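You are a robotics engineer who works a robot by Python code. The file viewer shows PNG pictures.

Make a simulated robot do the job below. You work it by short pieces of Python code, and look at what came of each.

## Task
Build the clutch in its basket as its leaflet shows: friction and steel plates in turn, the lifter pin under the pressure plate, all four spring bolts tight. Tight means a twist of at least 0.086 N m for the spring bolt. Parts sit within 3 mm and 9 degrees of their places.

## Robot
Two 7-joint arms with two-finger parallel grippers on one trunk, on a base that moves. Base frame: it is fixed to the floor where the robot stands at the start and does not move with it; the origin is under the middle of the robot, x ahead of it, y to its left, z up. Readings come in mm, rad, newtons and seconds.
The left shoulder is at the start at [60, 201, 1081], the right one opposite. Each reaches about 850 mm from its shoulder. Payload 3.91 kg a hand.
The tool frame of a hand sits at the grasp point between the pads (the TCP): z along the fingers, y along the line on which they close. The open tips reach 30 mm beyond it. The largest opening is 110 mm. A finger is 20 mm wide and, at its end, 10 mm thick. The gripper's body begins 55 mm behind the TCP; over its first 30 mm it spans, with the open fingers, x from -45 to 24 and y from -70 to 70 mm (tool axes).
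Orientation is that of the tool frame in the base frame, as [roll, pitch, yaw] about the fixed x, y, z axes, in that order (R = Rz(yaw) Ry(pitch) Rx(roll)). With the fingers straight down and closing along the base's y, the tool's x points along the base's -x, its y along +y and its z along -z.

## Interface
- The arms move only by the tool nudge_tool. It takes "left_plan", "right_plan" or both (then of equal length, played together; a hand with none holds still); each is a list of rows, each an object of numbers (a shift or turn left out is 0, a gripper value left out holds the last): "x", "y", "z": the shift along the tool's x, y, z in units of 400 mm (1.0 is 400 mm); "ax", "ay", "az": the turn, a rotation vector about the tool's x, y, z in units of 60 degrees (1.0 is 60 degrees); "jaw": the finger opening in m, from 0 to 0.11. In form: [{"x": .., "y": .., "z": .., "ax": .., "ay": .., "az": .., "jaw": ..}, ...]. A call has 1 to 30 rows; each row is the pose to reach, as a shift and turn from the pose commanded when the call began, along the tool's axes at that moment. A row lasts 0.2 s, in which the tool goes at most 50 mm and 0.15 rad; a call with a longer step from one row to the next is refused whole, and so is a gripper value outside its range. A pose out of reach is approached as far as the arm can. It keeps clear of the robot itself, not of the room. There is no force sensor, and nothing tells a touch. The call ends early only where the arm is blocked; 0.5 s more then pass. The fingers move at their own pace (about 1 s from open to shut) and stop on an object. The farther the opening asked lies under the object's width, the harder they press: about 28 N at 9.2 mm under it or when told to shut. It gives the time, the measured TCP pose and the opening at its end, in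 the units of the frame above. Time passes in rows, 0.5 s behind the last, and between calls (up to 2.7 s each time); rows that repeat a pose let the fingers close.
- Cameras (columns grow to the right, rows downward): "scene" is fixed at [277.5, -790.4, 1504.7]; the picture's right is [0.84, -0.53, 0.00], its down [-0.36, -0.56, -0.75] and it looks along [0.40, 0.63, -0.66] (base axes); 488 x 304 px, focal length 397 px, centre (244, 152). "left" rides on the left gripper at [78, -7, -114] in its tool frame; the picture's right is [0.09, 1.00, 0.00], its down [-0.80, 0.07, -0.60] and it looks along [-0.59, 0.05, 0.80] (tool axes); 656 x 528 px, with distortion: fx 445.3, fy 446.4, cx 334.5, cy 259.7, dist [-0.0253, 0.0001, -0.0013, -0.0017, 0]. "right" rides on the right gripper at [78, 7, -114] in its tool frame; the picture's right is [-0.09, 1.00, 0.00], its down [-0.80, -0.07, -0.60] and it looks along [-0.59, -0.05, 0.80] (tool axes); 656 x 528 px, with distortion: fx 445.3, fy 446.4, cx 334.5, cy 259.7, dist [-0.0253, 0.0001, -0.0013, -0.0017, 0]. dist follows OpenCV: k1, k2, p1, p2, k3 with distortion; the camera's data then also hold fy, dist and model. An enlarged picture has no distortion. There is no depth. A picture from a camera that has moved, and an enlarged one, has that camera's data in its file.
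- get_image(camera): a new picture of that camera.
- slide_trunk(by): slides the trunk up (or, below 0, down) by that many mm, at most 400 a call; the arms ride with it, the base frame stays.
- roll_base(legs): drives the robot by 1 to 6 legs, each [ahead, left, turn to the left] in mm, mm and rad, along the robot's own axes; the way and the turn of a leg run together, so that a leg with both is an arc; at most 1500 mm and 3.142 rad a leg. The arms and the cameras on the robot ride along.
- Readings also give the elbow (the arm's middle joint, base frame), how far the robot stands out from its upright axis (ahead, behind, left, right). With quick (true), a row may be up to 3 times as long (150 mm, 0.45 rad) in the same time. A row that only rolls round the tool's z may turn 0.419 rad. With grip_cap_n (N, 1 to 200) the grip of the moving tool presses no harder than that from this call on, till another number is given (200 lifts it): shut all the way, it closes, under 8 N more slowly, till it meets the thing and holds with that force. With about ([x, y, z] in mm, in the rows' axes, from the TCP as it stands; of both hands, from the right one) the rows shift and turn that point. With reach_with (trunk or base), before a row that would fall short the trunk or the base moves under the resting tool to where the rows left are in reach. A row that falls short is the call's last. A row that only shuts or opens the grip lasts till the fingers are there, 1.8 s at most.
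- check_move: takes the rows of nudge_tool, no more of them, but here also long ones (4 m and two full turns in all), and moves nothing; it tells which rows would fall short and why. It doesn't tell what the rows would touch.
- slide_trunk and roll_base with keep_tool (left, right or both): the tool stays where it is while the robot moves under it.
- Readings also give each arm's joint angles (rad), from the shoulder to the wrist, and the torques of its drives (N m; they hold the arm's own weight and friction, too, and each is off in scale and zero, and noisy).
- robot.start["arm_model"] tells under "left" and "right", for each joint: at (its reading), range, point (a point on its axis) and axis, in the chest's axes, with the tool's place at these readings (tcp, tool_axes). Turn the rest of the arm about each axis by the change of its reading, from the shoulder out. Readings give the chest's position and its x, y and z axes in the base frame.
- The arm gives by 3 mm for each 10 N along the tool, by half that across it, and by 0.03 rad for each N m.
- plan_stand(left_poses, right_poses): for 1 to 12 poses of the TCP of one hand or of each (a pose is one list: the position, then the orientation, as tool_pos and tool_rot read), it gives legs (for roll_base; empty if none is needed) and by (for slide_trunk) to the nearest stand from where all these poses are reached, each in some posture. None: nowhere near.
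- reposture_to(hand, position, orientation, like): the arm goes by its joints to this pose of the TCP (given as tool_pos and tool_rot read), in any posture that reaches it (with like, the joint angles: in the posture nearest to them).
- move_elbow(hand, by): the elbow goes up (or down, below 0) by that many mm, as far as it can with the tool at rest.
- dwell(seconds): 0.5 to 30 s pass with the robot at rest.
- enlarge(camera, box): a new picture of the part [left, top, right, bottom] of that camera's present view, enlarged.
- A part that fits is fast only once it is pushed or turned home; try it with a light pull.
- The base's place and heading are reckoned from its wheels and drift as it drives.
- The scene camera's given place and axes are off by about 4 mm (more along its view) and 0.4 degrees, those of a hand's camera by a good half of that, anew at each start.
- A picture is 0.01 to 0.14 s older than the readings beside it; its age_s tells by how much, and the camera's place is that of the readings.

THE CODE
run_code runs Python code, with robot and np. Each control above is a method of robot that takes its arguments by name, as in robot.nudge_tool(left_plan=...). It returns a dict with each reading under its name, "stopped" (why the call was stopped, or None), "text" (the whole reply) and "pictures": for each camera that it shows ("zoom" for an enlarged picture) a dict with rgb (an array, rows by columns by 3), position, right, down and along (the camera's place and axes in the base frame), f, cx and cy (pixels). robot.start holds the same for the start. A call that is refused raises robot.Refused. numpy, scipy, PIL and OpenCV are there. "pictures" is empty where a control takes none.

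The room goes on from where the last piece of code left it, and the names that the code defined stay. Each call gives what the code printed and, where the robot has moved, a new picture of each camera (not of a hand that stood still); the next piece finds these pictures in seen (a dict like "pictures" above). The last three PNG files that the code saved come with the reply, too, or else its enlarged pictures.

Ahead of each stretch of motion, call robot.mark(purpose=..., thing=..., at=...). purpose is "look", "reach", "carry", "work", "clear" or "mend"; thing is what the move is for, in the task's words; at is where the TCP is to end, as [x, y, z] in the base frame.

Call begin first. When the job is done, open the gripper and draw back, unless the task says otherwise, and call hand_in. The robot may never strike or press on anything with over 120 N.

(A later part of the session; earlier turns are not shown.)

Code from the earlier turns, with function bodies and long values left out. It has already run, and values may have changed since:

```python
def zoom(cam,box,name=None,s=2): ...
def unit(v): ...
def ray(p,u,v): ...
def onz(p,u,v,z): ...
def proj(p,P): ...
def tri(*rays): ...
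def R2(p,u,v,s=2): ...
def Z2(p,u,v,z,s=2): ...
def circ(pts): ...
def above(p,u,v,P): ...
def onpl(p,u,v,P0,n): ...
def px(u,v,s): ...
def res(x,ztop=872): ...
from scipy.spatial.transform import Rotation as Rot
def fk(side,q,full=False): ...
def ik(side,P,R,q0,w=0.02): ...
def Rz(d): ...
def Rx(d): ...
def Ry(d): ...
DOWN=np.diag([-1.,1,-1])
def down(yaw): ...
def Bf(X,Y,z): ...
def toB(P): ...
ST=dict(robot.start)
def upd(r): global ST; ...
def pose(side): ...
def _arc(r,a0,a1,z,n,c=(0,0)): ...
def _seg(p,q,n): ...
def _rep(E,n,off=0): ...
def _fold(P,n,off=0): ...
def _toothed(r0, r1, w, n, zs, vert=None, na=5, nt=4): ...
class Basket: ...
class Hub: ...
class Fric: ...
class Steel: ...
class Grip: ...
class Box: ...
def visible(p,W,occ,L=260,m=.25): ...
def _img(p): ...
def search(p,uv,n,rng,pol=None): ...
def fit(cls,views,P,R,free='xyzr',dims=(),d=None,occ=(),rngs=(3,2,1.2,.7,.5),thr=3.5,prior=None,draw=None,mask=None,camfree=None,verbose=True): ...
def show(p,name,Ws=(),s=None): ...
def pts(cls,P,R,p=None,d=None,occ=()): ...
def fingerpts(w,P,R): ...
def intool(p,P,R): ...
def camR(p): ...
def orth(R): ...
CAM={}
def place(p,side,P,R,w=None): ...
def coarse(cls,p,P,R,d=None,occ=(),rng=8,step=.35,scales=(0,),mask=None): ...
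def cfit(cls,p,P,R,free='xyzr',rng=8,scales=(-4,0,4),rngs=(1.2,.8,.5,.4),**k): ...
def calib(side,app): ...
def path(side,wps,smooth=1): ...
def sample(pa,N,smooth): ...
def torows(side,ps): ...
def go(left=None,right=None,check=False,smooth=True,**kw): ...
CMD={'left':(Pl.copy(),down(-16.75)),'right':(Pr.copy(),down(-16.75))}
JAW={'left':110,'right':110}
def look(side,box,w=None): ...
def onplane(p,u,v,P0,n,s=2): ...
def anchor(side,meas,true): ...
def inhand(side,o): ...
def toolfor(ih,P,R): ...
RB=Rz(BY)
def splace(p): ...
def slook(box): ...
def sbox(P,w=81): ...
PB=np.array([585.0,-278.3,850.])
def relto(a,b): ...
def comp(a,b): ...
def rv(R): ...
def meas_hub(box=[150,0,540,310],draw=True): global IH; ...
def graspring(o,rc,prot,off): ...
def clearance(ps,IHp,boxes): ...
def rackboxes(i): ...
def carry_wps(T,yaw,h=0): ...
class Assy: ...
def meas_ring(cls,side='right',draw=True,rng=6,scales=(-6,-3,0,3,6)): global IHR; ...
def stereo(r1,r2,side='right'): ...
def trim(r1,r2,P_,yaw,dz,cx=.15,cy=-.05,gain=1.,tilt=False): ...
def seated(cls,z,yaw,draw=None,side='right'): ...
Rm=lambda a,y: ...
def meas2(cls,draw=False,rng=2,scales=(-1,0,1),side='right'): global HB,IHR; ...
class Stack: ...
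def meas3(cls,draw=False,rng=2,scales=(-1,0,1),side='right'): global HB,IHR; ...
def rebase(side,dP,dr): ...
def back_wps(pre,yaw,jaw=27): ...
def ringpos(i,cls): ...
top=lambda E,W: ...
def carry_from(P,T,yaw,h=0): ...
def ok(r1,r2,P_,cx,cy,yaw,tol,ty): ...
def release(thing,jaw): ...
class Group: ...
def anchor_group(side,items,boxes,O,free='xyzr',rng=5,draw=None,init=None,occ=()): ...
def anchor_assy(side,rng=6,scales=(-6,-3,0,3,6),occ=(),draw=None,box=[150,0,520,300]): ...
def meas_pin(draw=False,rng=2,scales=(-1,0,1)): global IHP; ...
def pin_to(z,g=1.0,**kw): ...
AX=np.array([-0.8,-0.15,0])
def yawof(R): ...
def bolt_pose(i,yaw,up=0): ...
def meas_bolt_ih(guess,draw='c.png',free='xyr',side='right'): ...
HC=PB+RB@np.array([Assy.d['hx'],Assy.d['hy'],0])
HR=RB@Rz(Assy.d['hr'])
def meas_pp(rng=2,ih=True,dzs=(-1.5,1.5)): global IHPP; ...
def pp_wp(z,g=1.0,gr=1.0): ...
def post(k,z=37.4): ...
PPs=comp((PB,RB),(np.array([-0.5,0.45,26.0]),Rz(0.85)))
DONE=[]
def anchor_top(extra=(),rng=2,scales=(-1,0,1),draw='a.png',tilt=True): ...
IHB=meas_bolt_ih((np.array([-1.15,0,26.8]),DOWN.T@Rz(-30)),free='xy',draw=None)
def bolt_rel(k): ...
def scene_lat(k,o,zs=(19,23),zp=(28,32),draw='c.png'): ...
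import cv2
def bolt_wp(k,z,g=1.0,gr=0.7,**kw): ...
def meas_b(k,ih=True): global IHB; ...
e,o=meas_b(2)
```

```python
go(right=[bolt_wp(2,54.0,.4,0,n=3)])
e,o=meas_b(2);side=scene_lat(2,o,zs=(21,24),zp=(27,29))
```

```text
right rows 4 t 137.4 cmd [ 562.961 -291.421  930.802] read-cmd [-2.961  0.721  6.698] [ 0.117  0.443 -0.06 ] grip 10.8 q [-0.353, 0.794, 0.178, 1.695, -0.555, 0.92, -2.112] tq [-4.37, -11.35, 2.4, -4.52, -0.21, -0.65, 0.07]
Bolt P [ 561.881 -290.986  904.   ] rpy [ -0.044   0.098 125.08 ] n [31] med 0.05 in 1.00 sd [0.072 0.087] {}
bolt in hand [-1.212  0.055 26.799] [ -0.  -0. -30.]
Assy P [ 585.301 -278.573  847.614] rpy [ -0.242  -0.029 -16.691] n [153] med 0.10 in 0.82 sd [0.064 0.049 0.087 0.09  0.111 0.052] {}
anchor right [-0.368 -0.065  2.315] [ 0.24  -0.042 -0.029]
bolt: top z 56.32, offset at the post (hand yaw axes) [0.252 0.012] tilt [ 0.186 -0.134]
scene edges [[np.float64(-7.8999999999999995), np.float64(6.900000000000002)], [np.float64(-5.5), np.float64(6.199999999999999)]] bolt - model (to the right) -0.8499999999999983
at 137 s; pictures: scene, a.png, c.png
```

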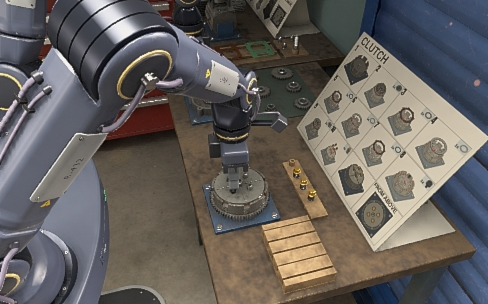

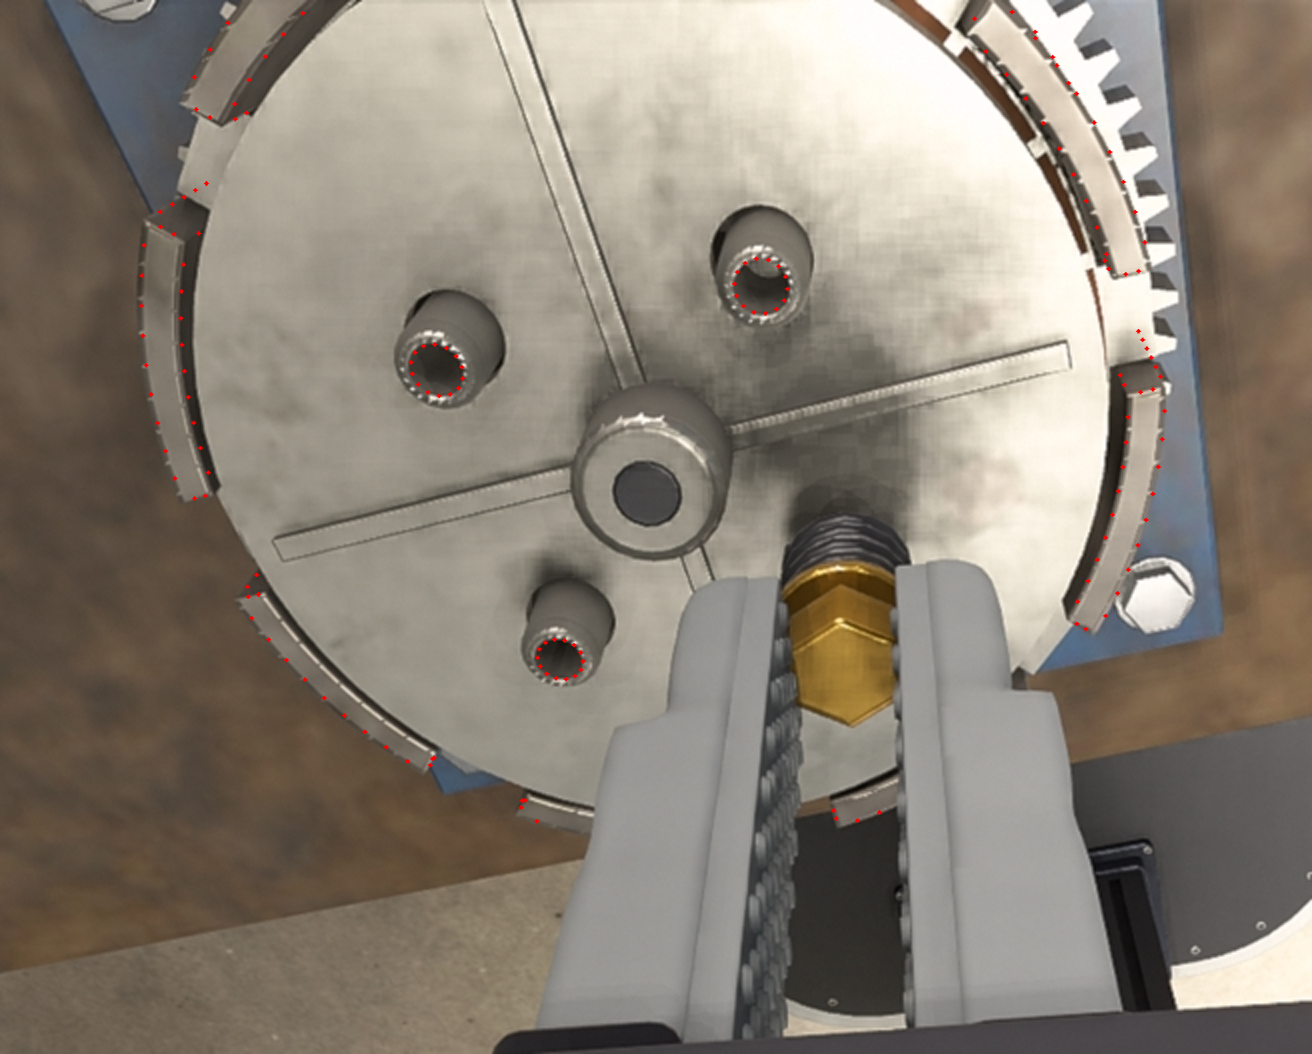

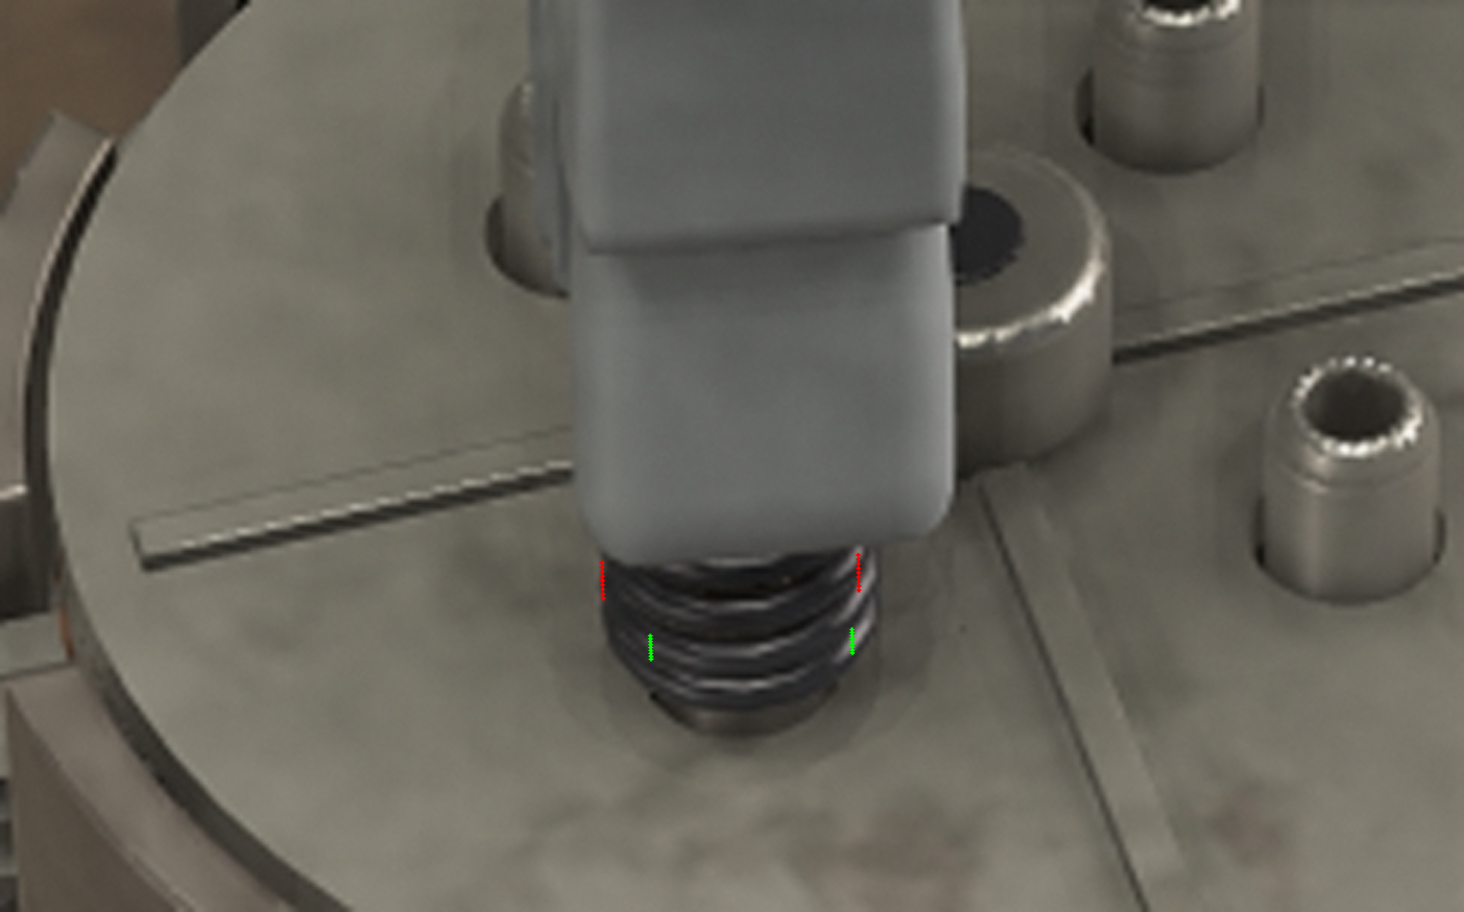

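```python
def rows_call(rows,**kw):
    # rows: list of (dx,dy,dz mm in tool axes, roll deg, jaw mm), all relative to the call's start
    global ST
    plan=[dict(x=float(a/400),y=float(b/400),z=float(c/400),az=float(t/60),jaw=float(j/1000)) for a,b,c,t,j in rows]
    r=robot.nudge_tool(right_plan=plan,**kw)
    ST.update({k:v for k,v in r.items() if k not in('pictures',)})
    a,b,c,t,j=rows[-1];P,R=CMD['right'];Rn=R@Rz(t)
    CMD['right']=(P+R@np.array([a,b,c])+R@AX-Rn@AX,Rn);JAW['right']=j
    rr=Rot.from_euler('xyz',r['right_tool_rot']).as_matrix()
    print('t',r['time_s'],'stopped',r['stopped'],'pos',r['right_tool_pos'],'rot err',rv(rr@Rn.T),'grip',r['right_grip_width'],'q',r['right_joint angles'],'tq',r['right_joint torques'])
    return r
def roll_rows(deg,jaw,step=20,t0=0,xyz=(0,0,0)):
    n=int(np.ceil(abs(deg)/step))+1
    w=np.ones(n);w[0]=w[-1]=.5;c=np.cumsum(w)/w.sum()
    return [(*xyz,t0+deg*x,jaw) for x in c]
print(Rz(90))
robot.mark(purpose='work',thing='first spring bolt',at=[float(v) for v in CMD['right'][0]])
r=rows_call(roll_rows(150,4,step=18))
e,o=meas_b(2)
ps=slook(sbox(post(2,45),w=40));show(ps,'c.png',[])
```

```text
[[ 0. -1.  0.]
 [ 1.  0.  0.]
 [ 0.  0.  1.]]
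t 140.0 stopped None pos [560.2, -291.4, 936.9] rot err [-0.183  0.479  0.198] grip 10.8 q [-0.794, 0.84, -0.447, 1.696, 0.023, 0.824, 0.061] tq [-3.42, -11.79, -0.21, -4.97, -0.08, -0.36, 0.04]
Bolt P [ 562.387 -290.751  906.319] rpy [  0.225  -0.043 -24.949] n [30] med 0.04 in 0.97 sd [0.049 0.096] {}
bolt in hand [-1.207 -0.01  26.799] [ -0.  -0. -30.]
Assy P [ 585.181 -278.493  851.037] rpy [  0.014   0.111 -17.002] n [203] med 0.11 in 0.77 sd [0.061 0.04  0.104 0.089 0.094 0.038] {}
anchor right [-0.266  0.14  -1.07 ] [-0.046 -0.103  0.283]
bolt: top z 55.25, offset at the post (hand yaw axes) [0.474 0.348] tilt [ 0.141 -0.236]
at 140 s; pictures: scene, right, a.png, c.png
```

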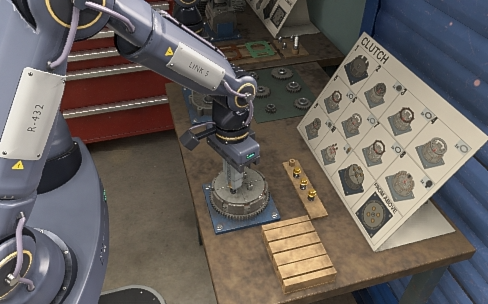

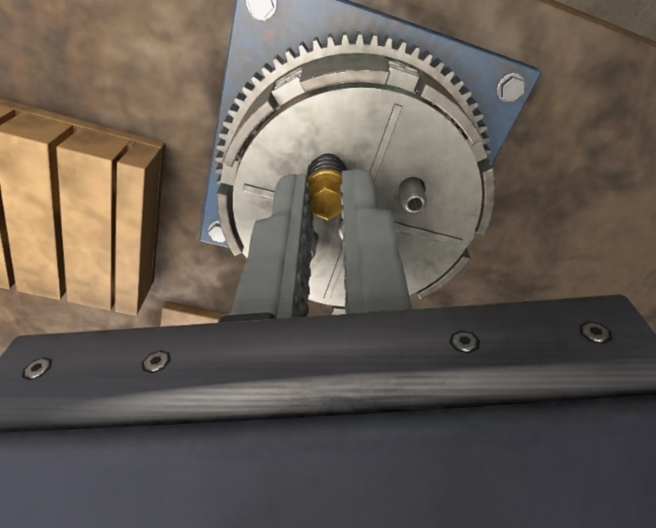

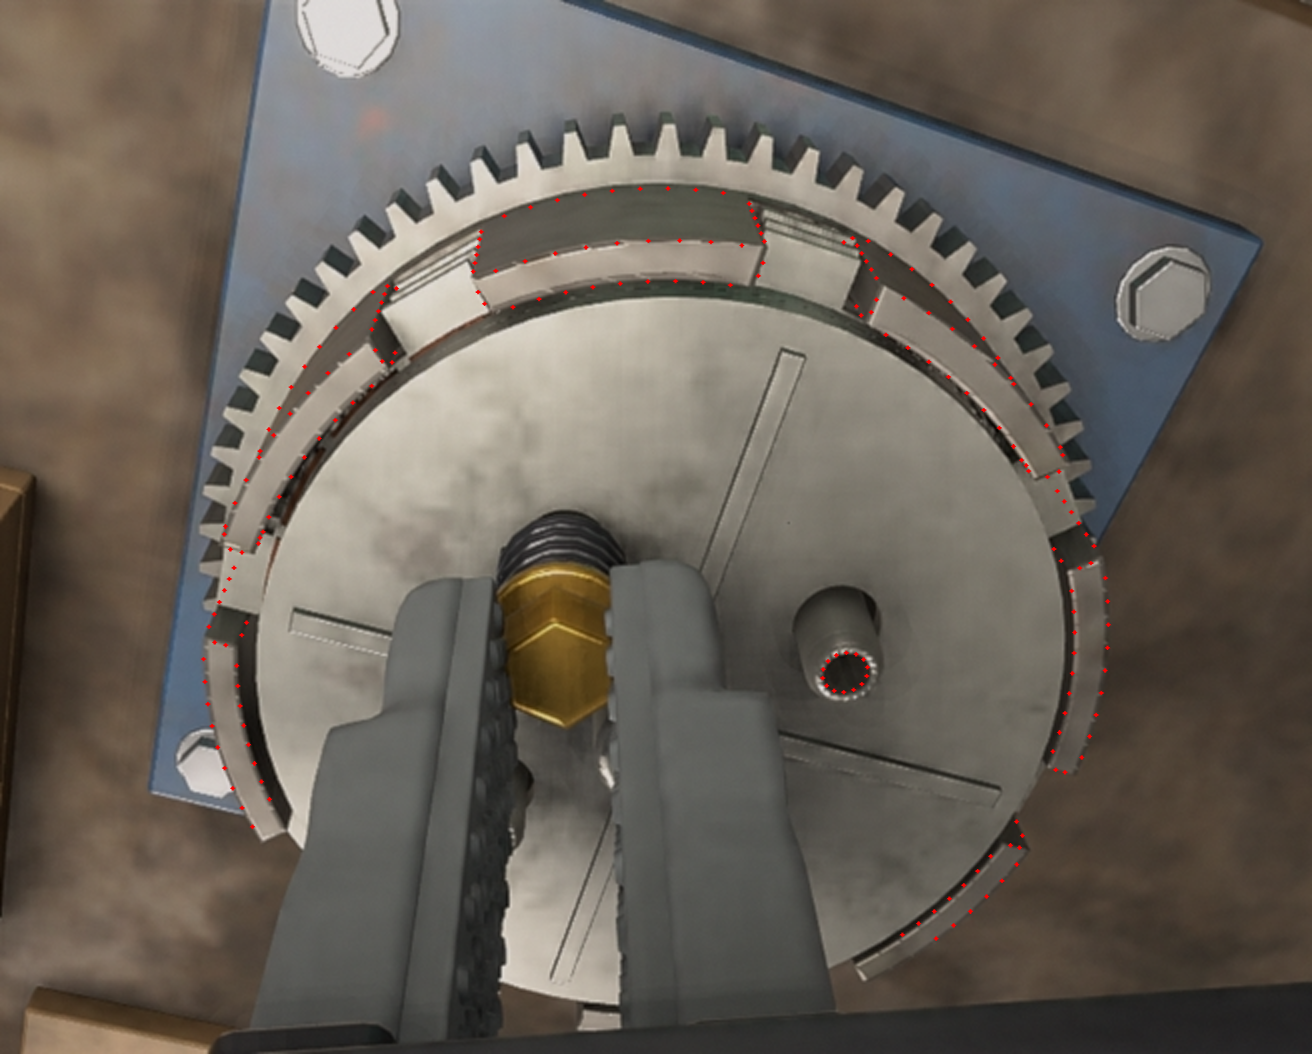

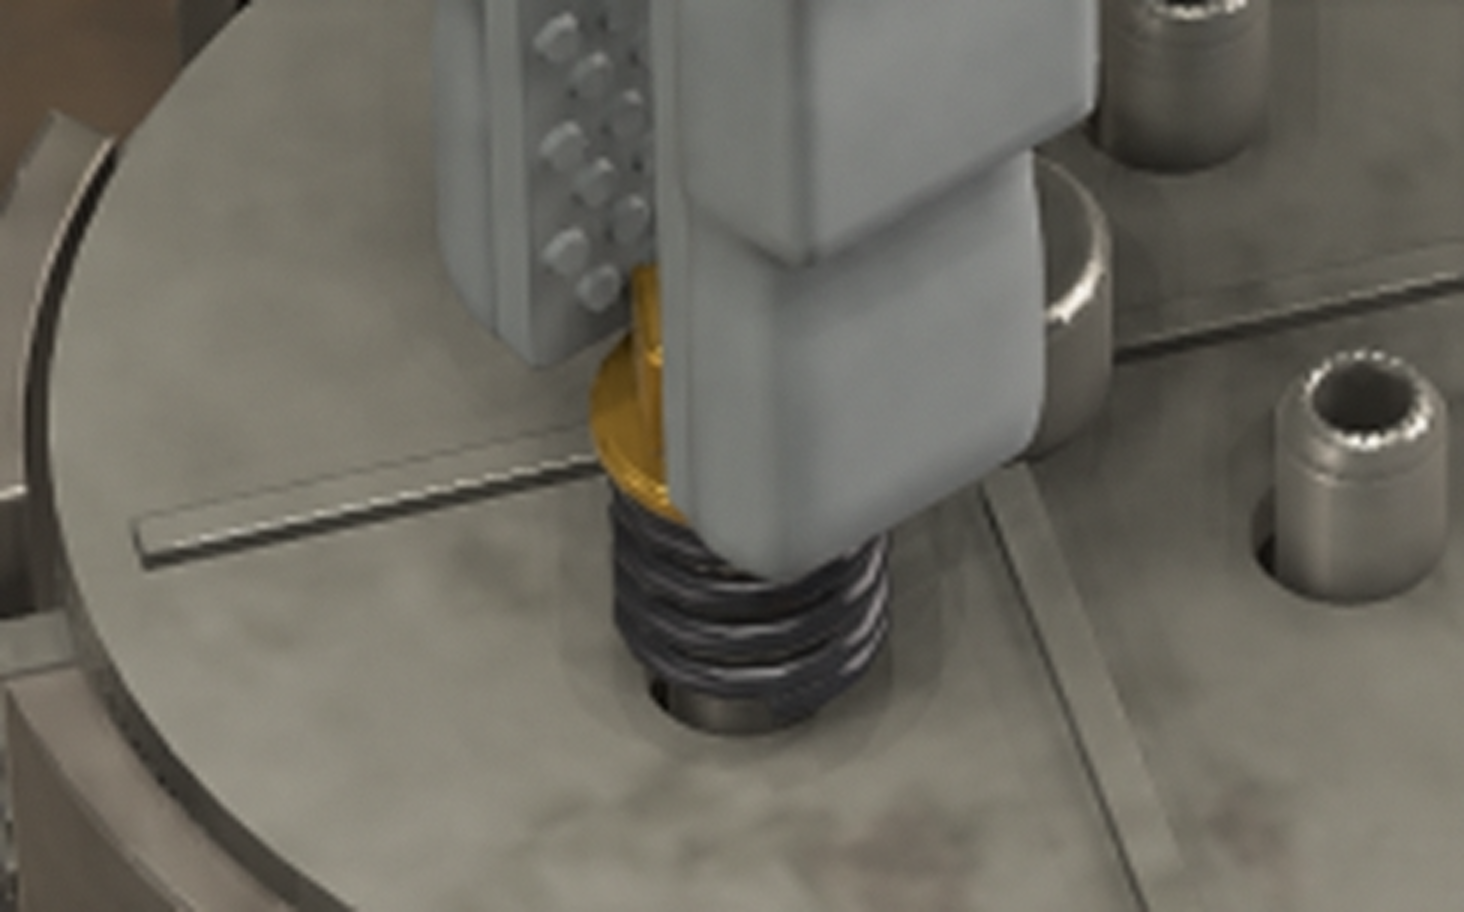

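```python
r=rows_call(roll_rows(150,4,step=18))
e,o=meas_b(2)
ps=slook(sbox(post(2,45),w=40));show(ps,'c.png',[])
print({k:v for k,v in ST.items() if 'allow' in k})
```

```text
t 142.3 stopped None pos [560.7, -291.2, 936.4] rot err [ 0.062  0.308 -0.497] grip 10.8 q [-1.155, 1.121, -1.058, 1.7, 0.726, 0.986, 2.149] tq [-3.57, -12.48, -3.22, -2.6, -0.15, 0.1, 0.03]
Bolt P [ 561.522 -291.152  905.248] rpy [  -0.118    0.248 -174.667] n [35] med 0.05 in 1.00 sd [0.057 0.069] {}
bolt in hand [-1.208 -0.011 26.799] [ -0.  -0. -30.]
Assy P [ 584.169 -278.844  850.287] rpy [ -0.776   0.899 -16.89 ] n [144] med 0.15 in 0.71 sd [0.076 0.058 0.095 0.122 0.121 0.05 ] {}
anchor right [-0.678 -0.208 -0.815] [ 0.483 -1.085  0.164]
bolt: top z 54.42, offset at the post (hand yaw axes) [-0.072 -0.03 ] tilt [ 0.626 -1.32 ]
{"right joints allow a turn about the tool's z of": [1.047, -6.283]}
at 142 s; pictures: scene, right, a.png, c.png
```

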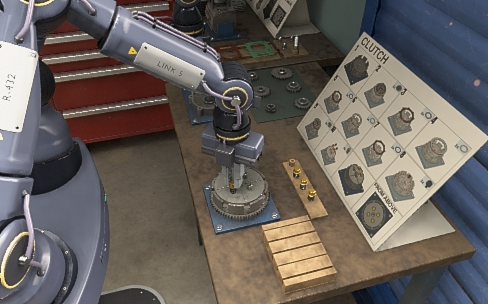

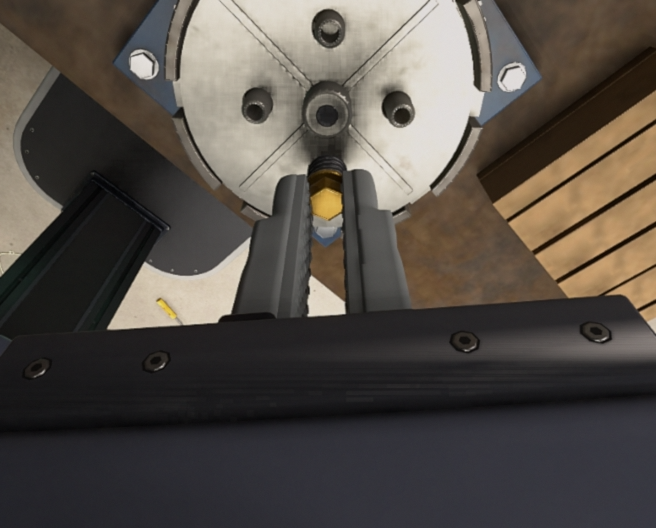

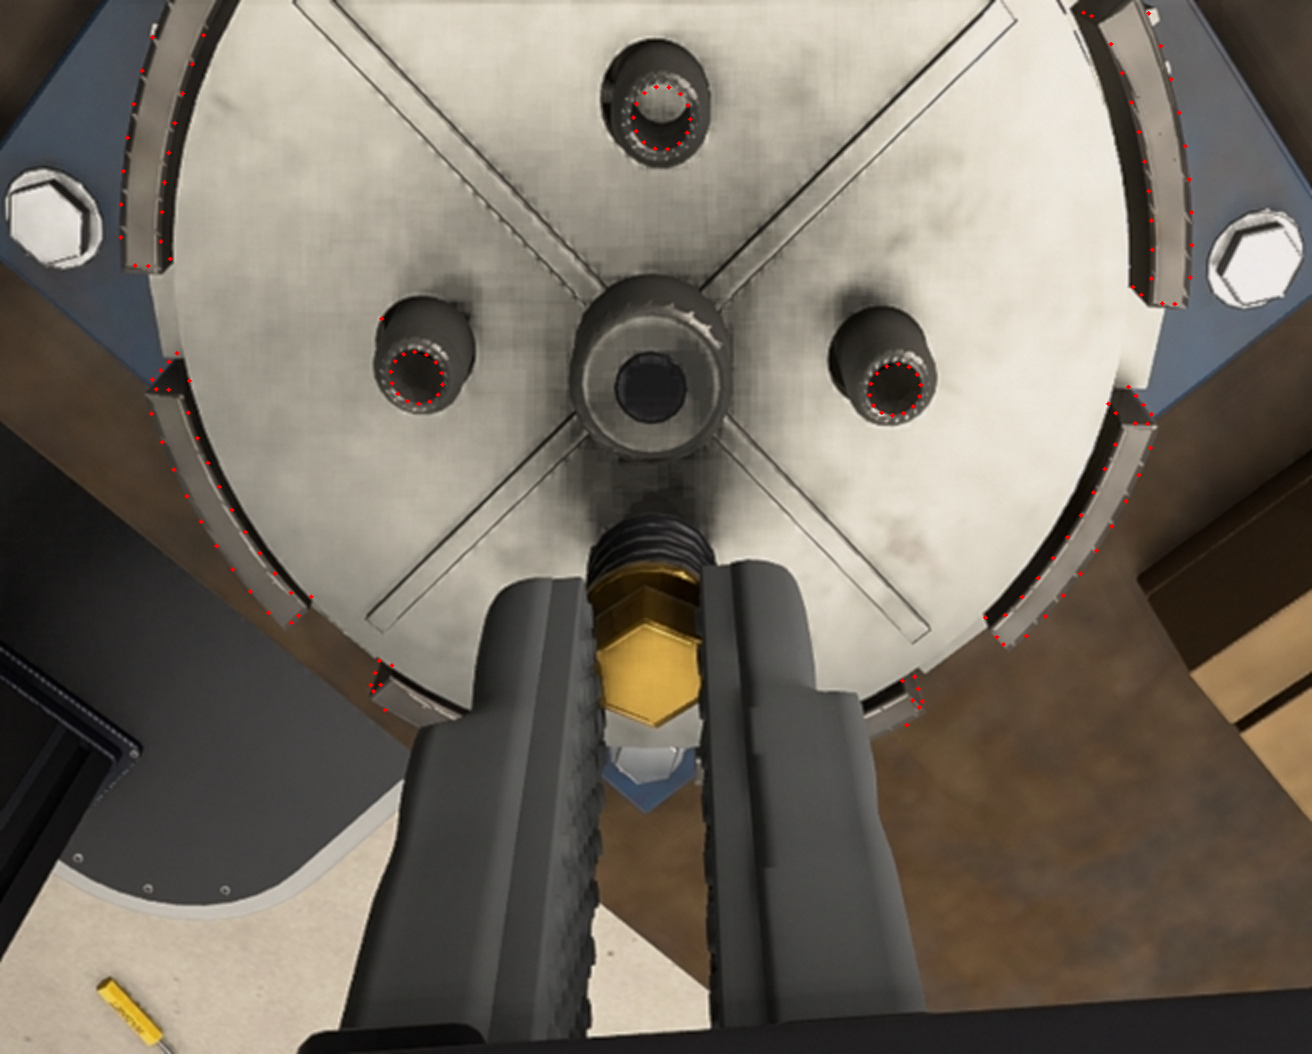

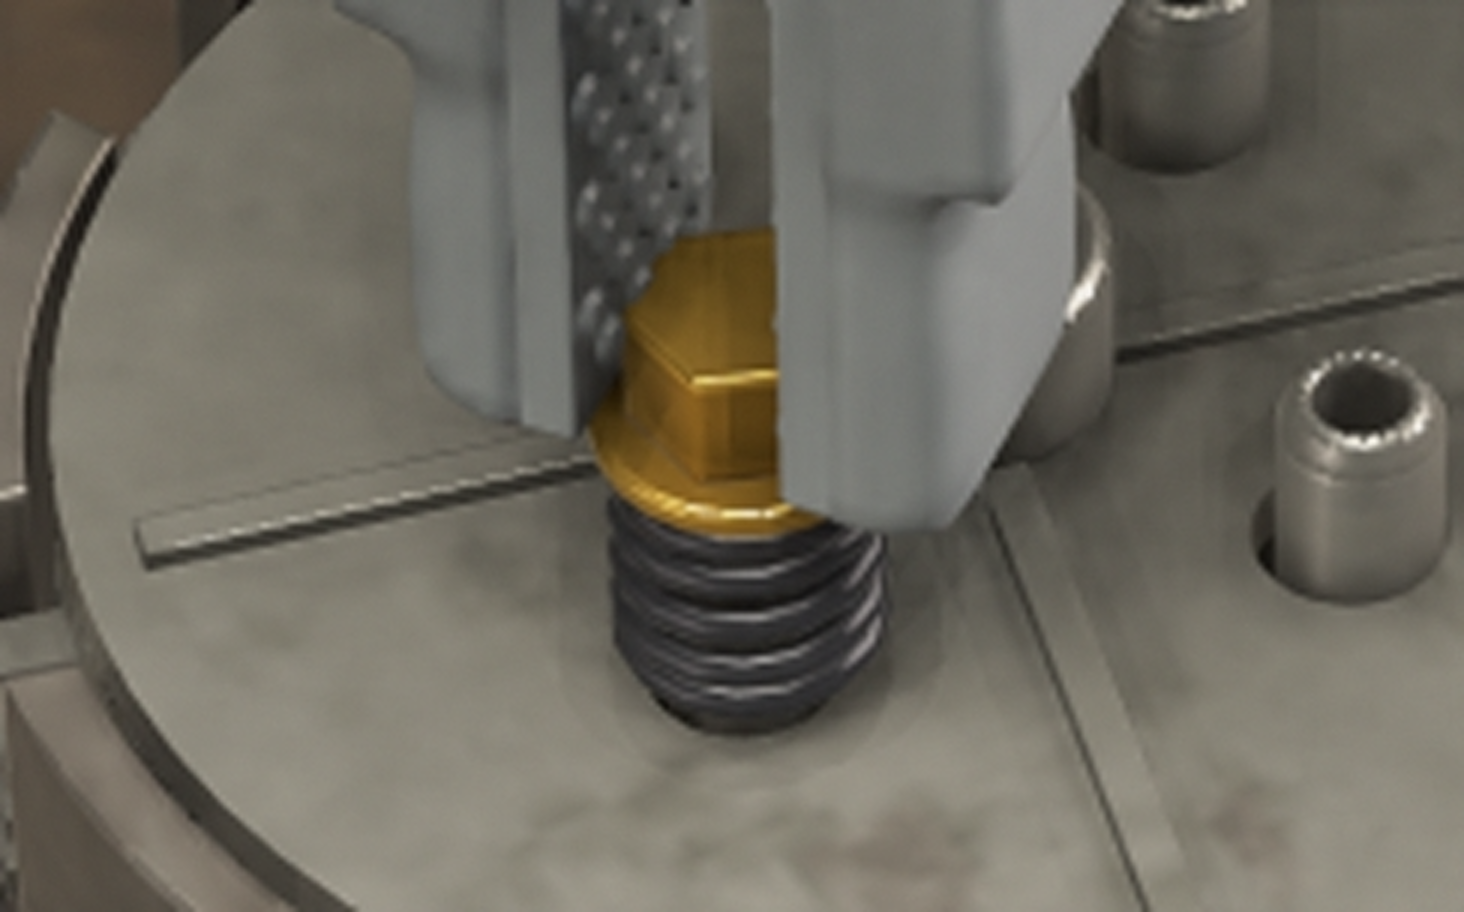

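```python
rebase('right',[0.678,0.208,0.815],[-0.483,1.085,-0.164])
def anchor_top(extra=(),rng=2,scales=(-1,0,1),draw='a.png',hub=True,w=2.):
    global HC,HR
    P,R=CMD['right']
    pos=P+R@CAM['right'][0];M=R@CAM['right'][1]
    c=M.T@(PB+[0,0,26]-pos);u=334.5+445*c[0]/c[2]
    l=int(np.clip(u-200,0,256));p=look('right',[l,0,l+400,320])
    occ=list(extra)+[(PP,PP.d,PPs[0],PPs[1])]+[(Bolt,Bolt.d,b_[0],b_[1]) for b_ in DONE]
    b=cfit(Basket,p,PB,RB,'xyzrt',occ=occ+[(Stack,dict(Stack.d),PB,RB)] if False else occ,rng=rng,scales=scales,rngs=(1,.7,.5,.4),draw=[draw],prior=lambda P_,R_:rv(R_@RB.T)*np.array([w,w,0]))
    return b,p,occ
o=comp(CMD['right'],IHB)
b,p,occ=anchor_top([(Bolt,Bolt.d,o[0],o[1])])
b2=fit(Assy,[p],b[0],b[1],'xyzrt',dims=('hx','hy','hr'),occ=occ,rngs=(1,.7,.5,.4),draw=['b.png'],prior=lambda P_,R_:rv(R_@RB.T)*np.array([2,2,0]))
pp=cfit(PP,p,PPs[0],PPs[1],'xyzrt',occ=[(Bolt,Bolt.d,o[0],o[1]),(Assy,b2[2],b2[0],b2[1])],rng=3,scales=(-2,0,2),rngs=(1,.7,.5,.4),draw=['c.png'])
r=relto((b2[0],b2[1]),pp);print('PP in basket',r[0],rv(r[1]))
r=relto((b2[0],b2[1]),o);print('bolt in basket',r[0],rv(r[1]))
print(ST['right_elbow'],ST['left_elbow'])
```

```text
Basket P [ 583.946 -278.541  849.651] rpy [ -0.005  -0.01  -16.398] n [103] med 0.09 in 0.73 sd [0.056 0.041 0.093 0.065 0.065 0.05 ] {}
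Assy P [ 583.964 -278.534  849.674] rpy [ -0.001  -0.007 -16.389] n [140] med 0.11 in 0.72 sd [0.054 0.042 0.094 0.064 0.064 0.05 ] {'hx': np.float64(-0.08), 'hy': np.float64(-0.47), 'hr': np.float64(1.88)}
PP P [ 584.086 -278.161  876.152] rpy [ -0.037  -0.199 -15.985] n [122] med 0.05 in 0.90 sd [0.041 0.03  0.091 0.127 0.13  0.094] {}
PP in basket [ 0.015  0.391 26.478] [-0.035 -0.192  0.404]
bolt in basket [-17.963 -18.439  55.575] [   0.303    0.233 -158.277]
[320.2, -194.3, 1316.7] [383.1, 78.9, 1387.1]
at 142 s; pictures: a.png, b.png, c.png
```

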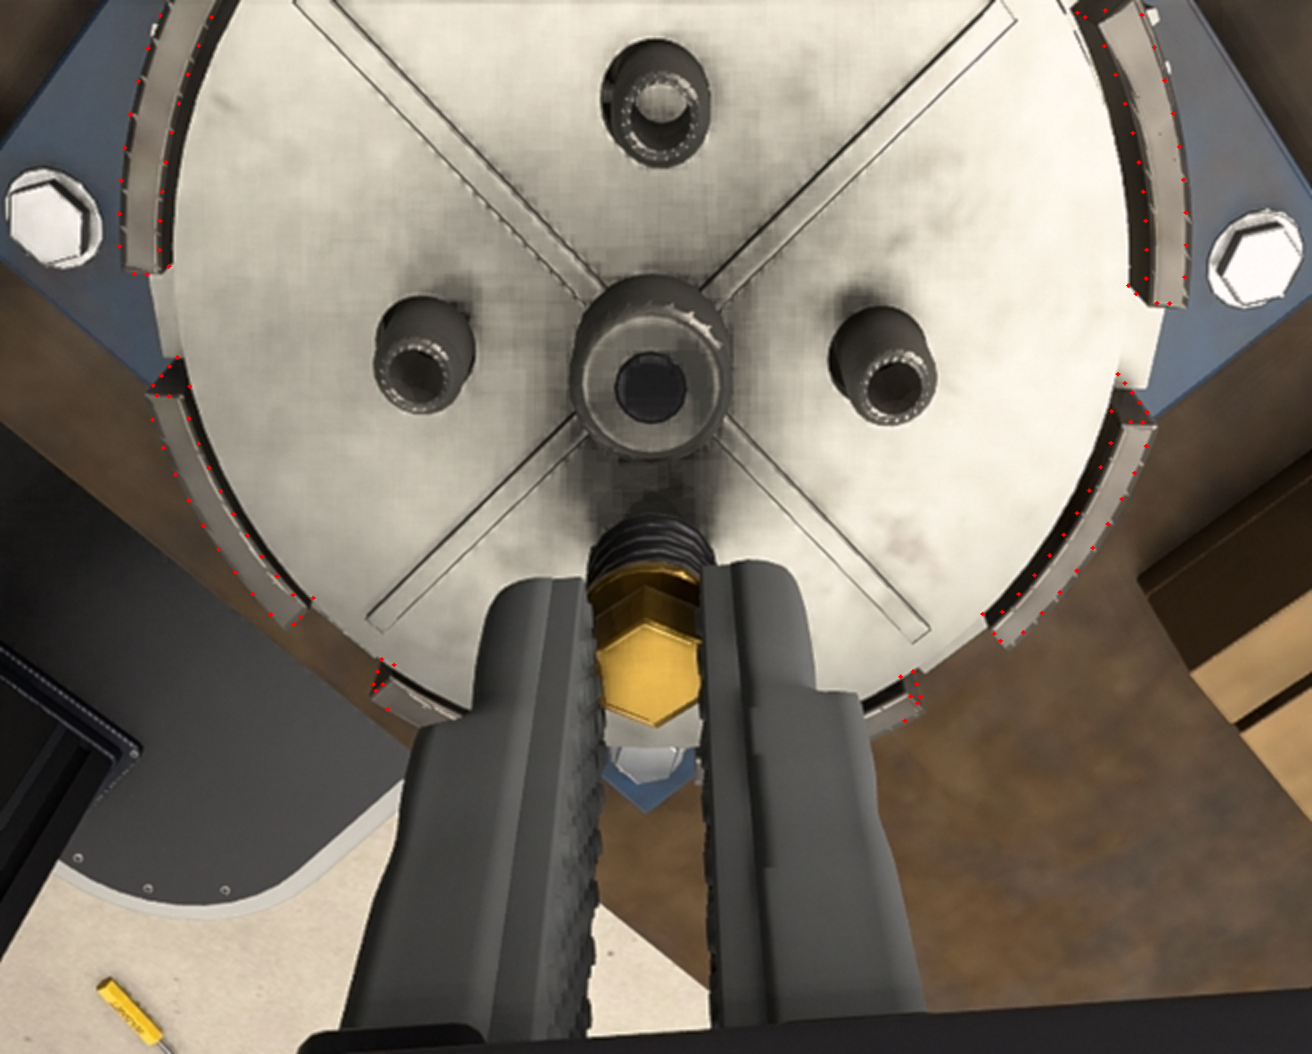

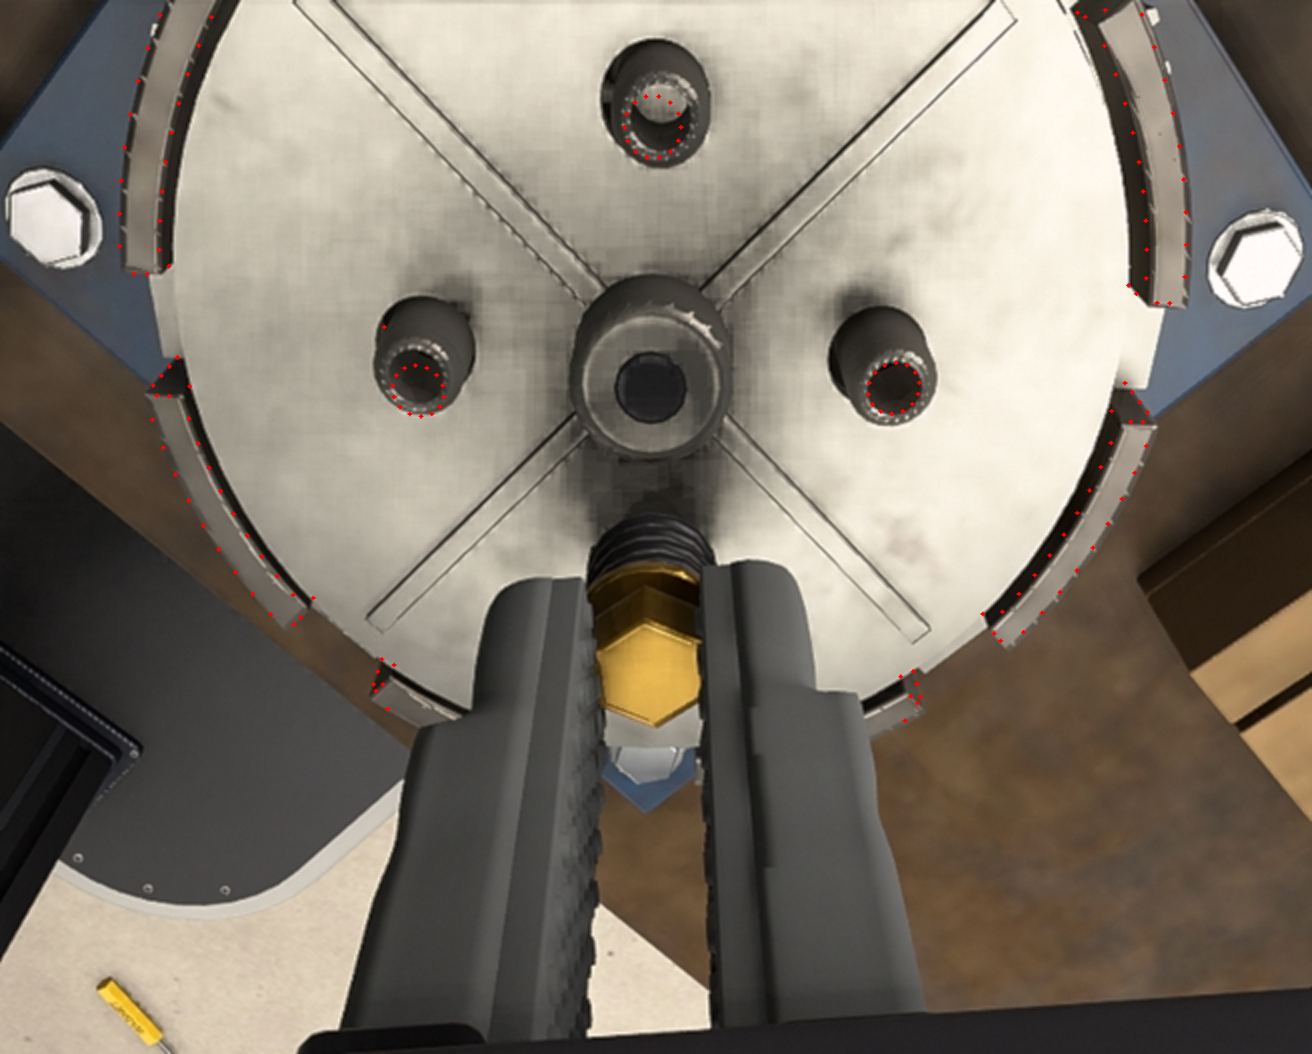

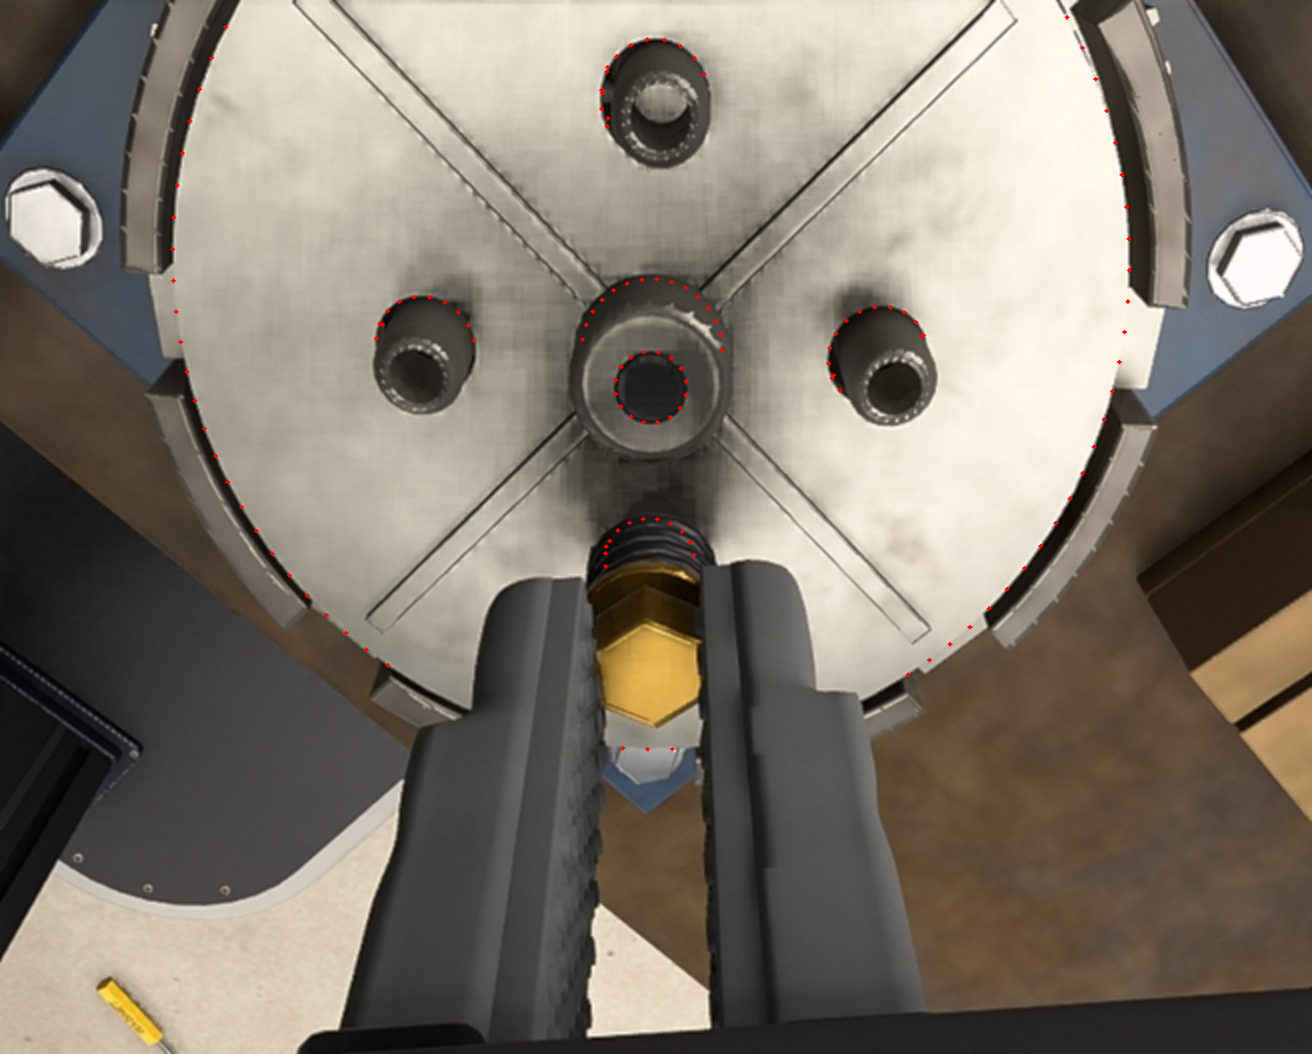

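```python
class Posts:
    d=dict(R=26.05,rh=2.8,z=37.4)
    @staticmethod
    def edges(d):
        out=[]
        for k in range(4):
            a=np.radians(45+90*k);c=np.array([d['R']*np.cos(a),d['R']*np.sin(a),d['z']])
            for t in np.linspace(0,2*np.pi,20,endpoint=False):
                out.append(np.r_[c+d['rh']*np.array([np.cos(t),np.sin(t),0]),-np.sin(t),np.cos(t),0])
        return np.array(out)
    @staticmethod
    def inside(d,P,m): return np.zeros(P.shape[:-1],bool)
print(Assy.edges(Assy.d)[-3:],Posts.edges(Posts.d)[-3:])
PPZ=26.3
class Sleeve:
    d=dict()
    @staticmethod
    def inside(d,P,m): return (np.hypot(P[...,0],P[...,1])<9.6+m)&(P[...,2]<m)&(P[...,2]>-27.5)
def anchor_top(extra=(),rng=2,scales=(-1,0,1),draw=('a.png','b.png')):
    P,R=CMD['right']
    pos=P+R@CAM['right'][0];M=R@CAM['right'][1]
    c=M.T@(PB+[0,0,26]-pos);u=334.5+445*c[0]/c[2]
    l=int(np.clip(u-200,0,256));p=look('right',[l,0,l+400,320])
    occ=[(Sleeve,{},b_[0],b_[1]) for b_ in list(extra)+DONE]
    pp=cfit(PP,p,HC+[0,0,PPZ],HR,'xyzrt',occ=occ+[(Assy,Assy.d,PB,RB)],rng=rng,scales=scales,rngs=(1,.7,.5,.4),draw=[draw[0]])
    O=pp[0]-pp[1][:,2]*PPZ
    try:
        q=cfit(Posts,p,O,pp[1],'xyr',occ=occ+[(PP,PP.d,pp[0],pp[1])],rng=1,scales=(0,),rngs=(.7,.5,.4),draw=[draw[1]],prior=lambda P_,R_:np.r_[(P_-O)[:2]*.15,rv(R_@pp[1].T)[2]*.1])
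    except Exception as ex: print('no posts',ex);q=(O,pp[1])
    r=relto(q[:2],pp);print('PP rel posts',r[0],rv(r[1])[2])
    anchor('right',q,(HC,HR))
o=comp(CMD['right'],IHB);anchor_top([o]);e,o=bolt_rel(2)
```

```text
[[ 17.381 -21.077  37.4     0.947  -0.321   0.   ]
 [ 18.621 -21.204  37.4     0.993   0.122   0.   ]
 [ 19.793 -20.781  37.4     0.841   0.541   0.   ]] [[ 20.066 -20.685  37.4     0.809   0.588   0.   ]
 [ 20.685 -20.066  37.4     0.588   0.809   0.   ]
 [ 21.083 -19.285  37.4     0.309   0.951   0.   ]]
PP P [ 584.036 -278.174  876.147] rpy [ -0.033  -0.236 -15.815] n [99] med 0.04 in 0.96 sd [0.045 0.033 0.087 0.129 0.132 0.122] {}
Posts P [ 584.529 -278.684  849.464] rpy [ -0.032  -0.236 -16.103] n [60] med 0.08 in 0.83 sd [0.042 0.053 0.101] {}
PP rel posts [-0.505  0.338 26.686] 0.28867478946166564
anchor right [0.411 0.171 0.599] [ 0.097  0.218 -0.041]
bolt: top z 55.85, offset at the post (hand yaw axes) [-0.084 -0.085] tilt [ 0.237 -0.018]
at 142 s; pictures: a.png, b.png
```

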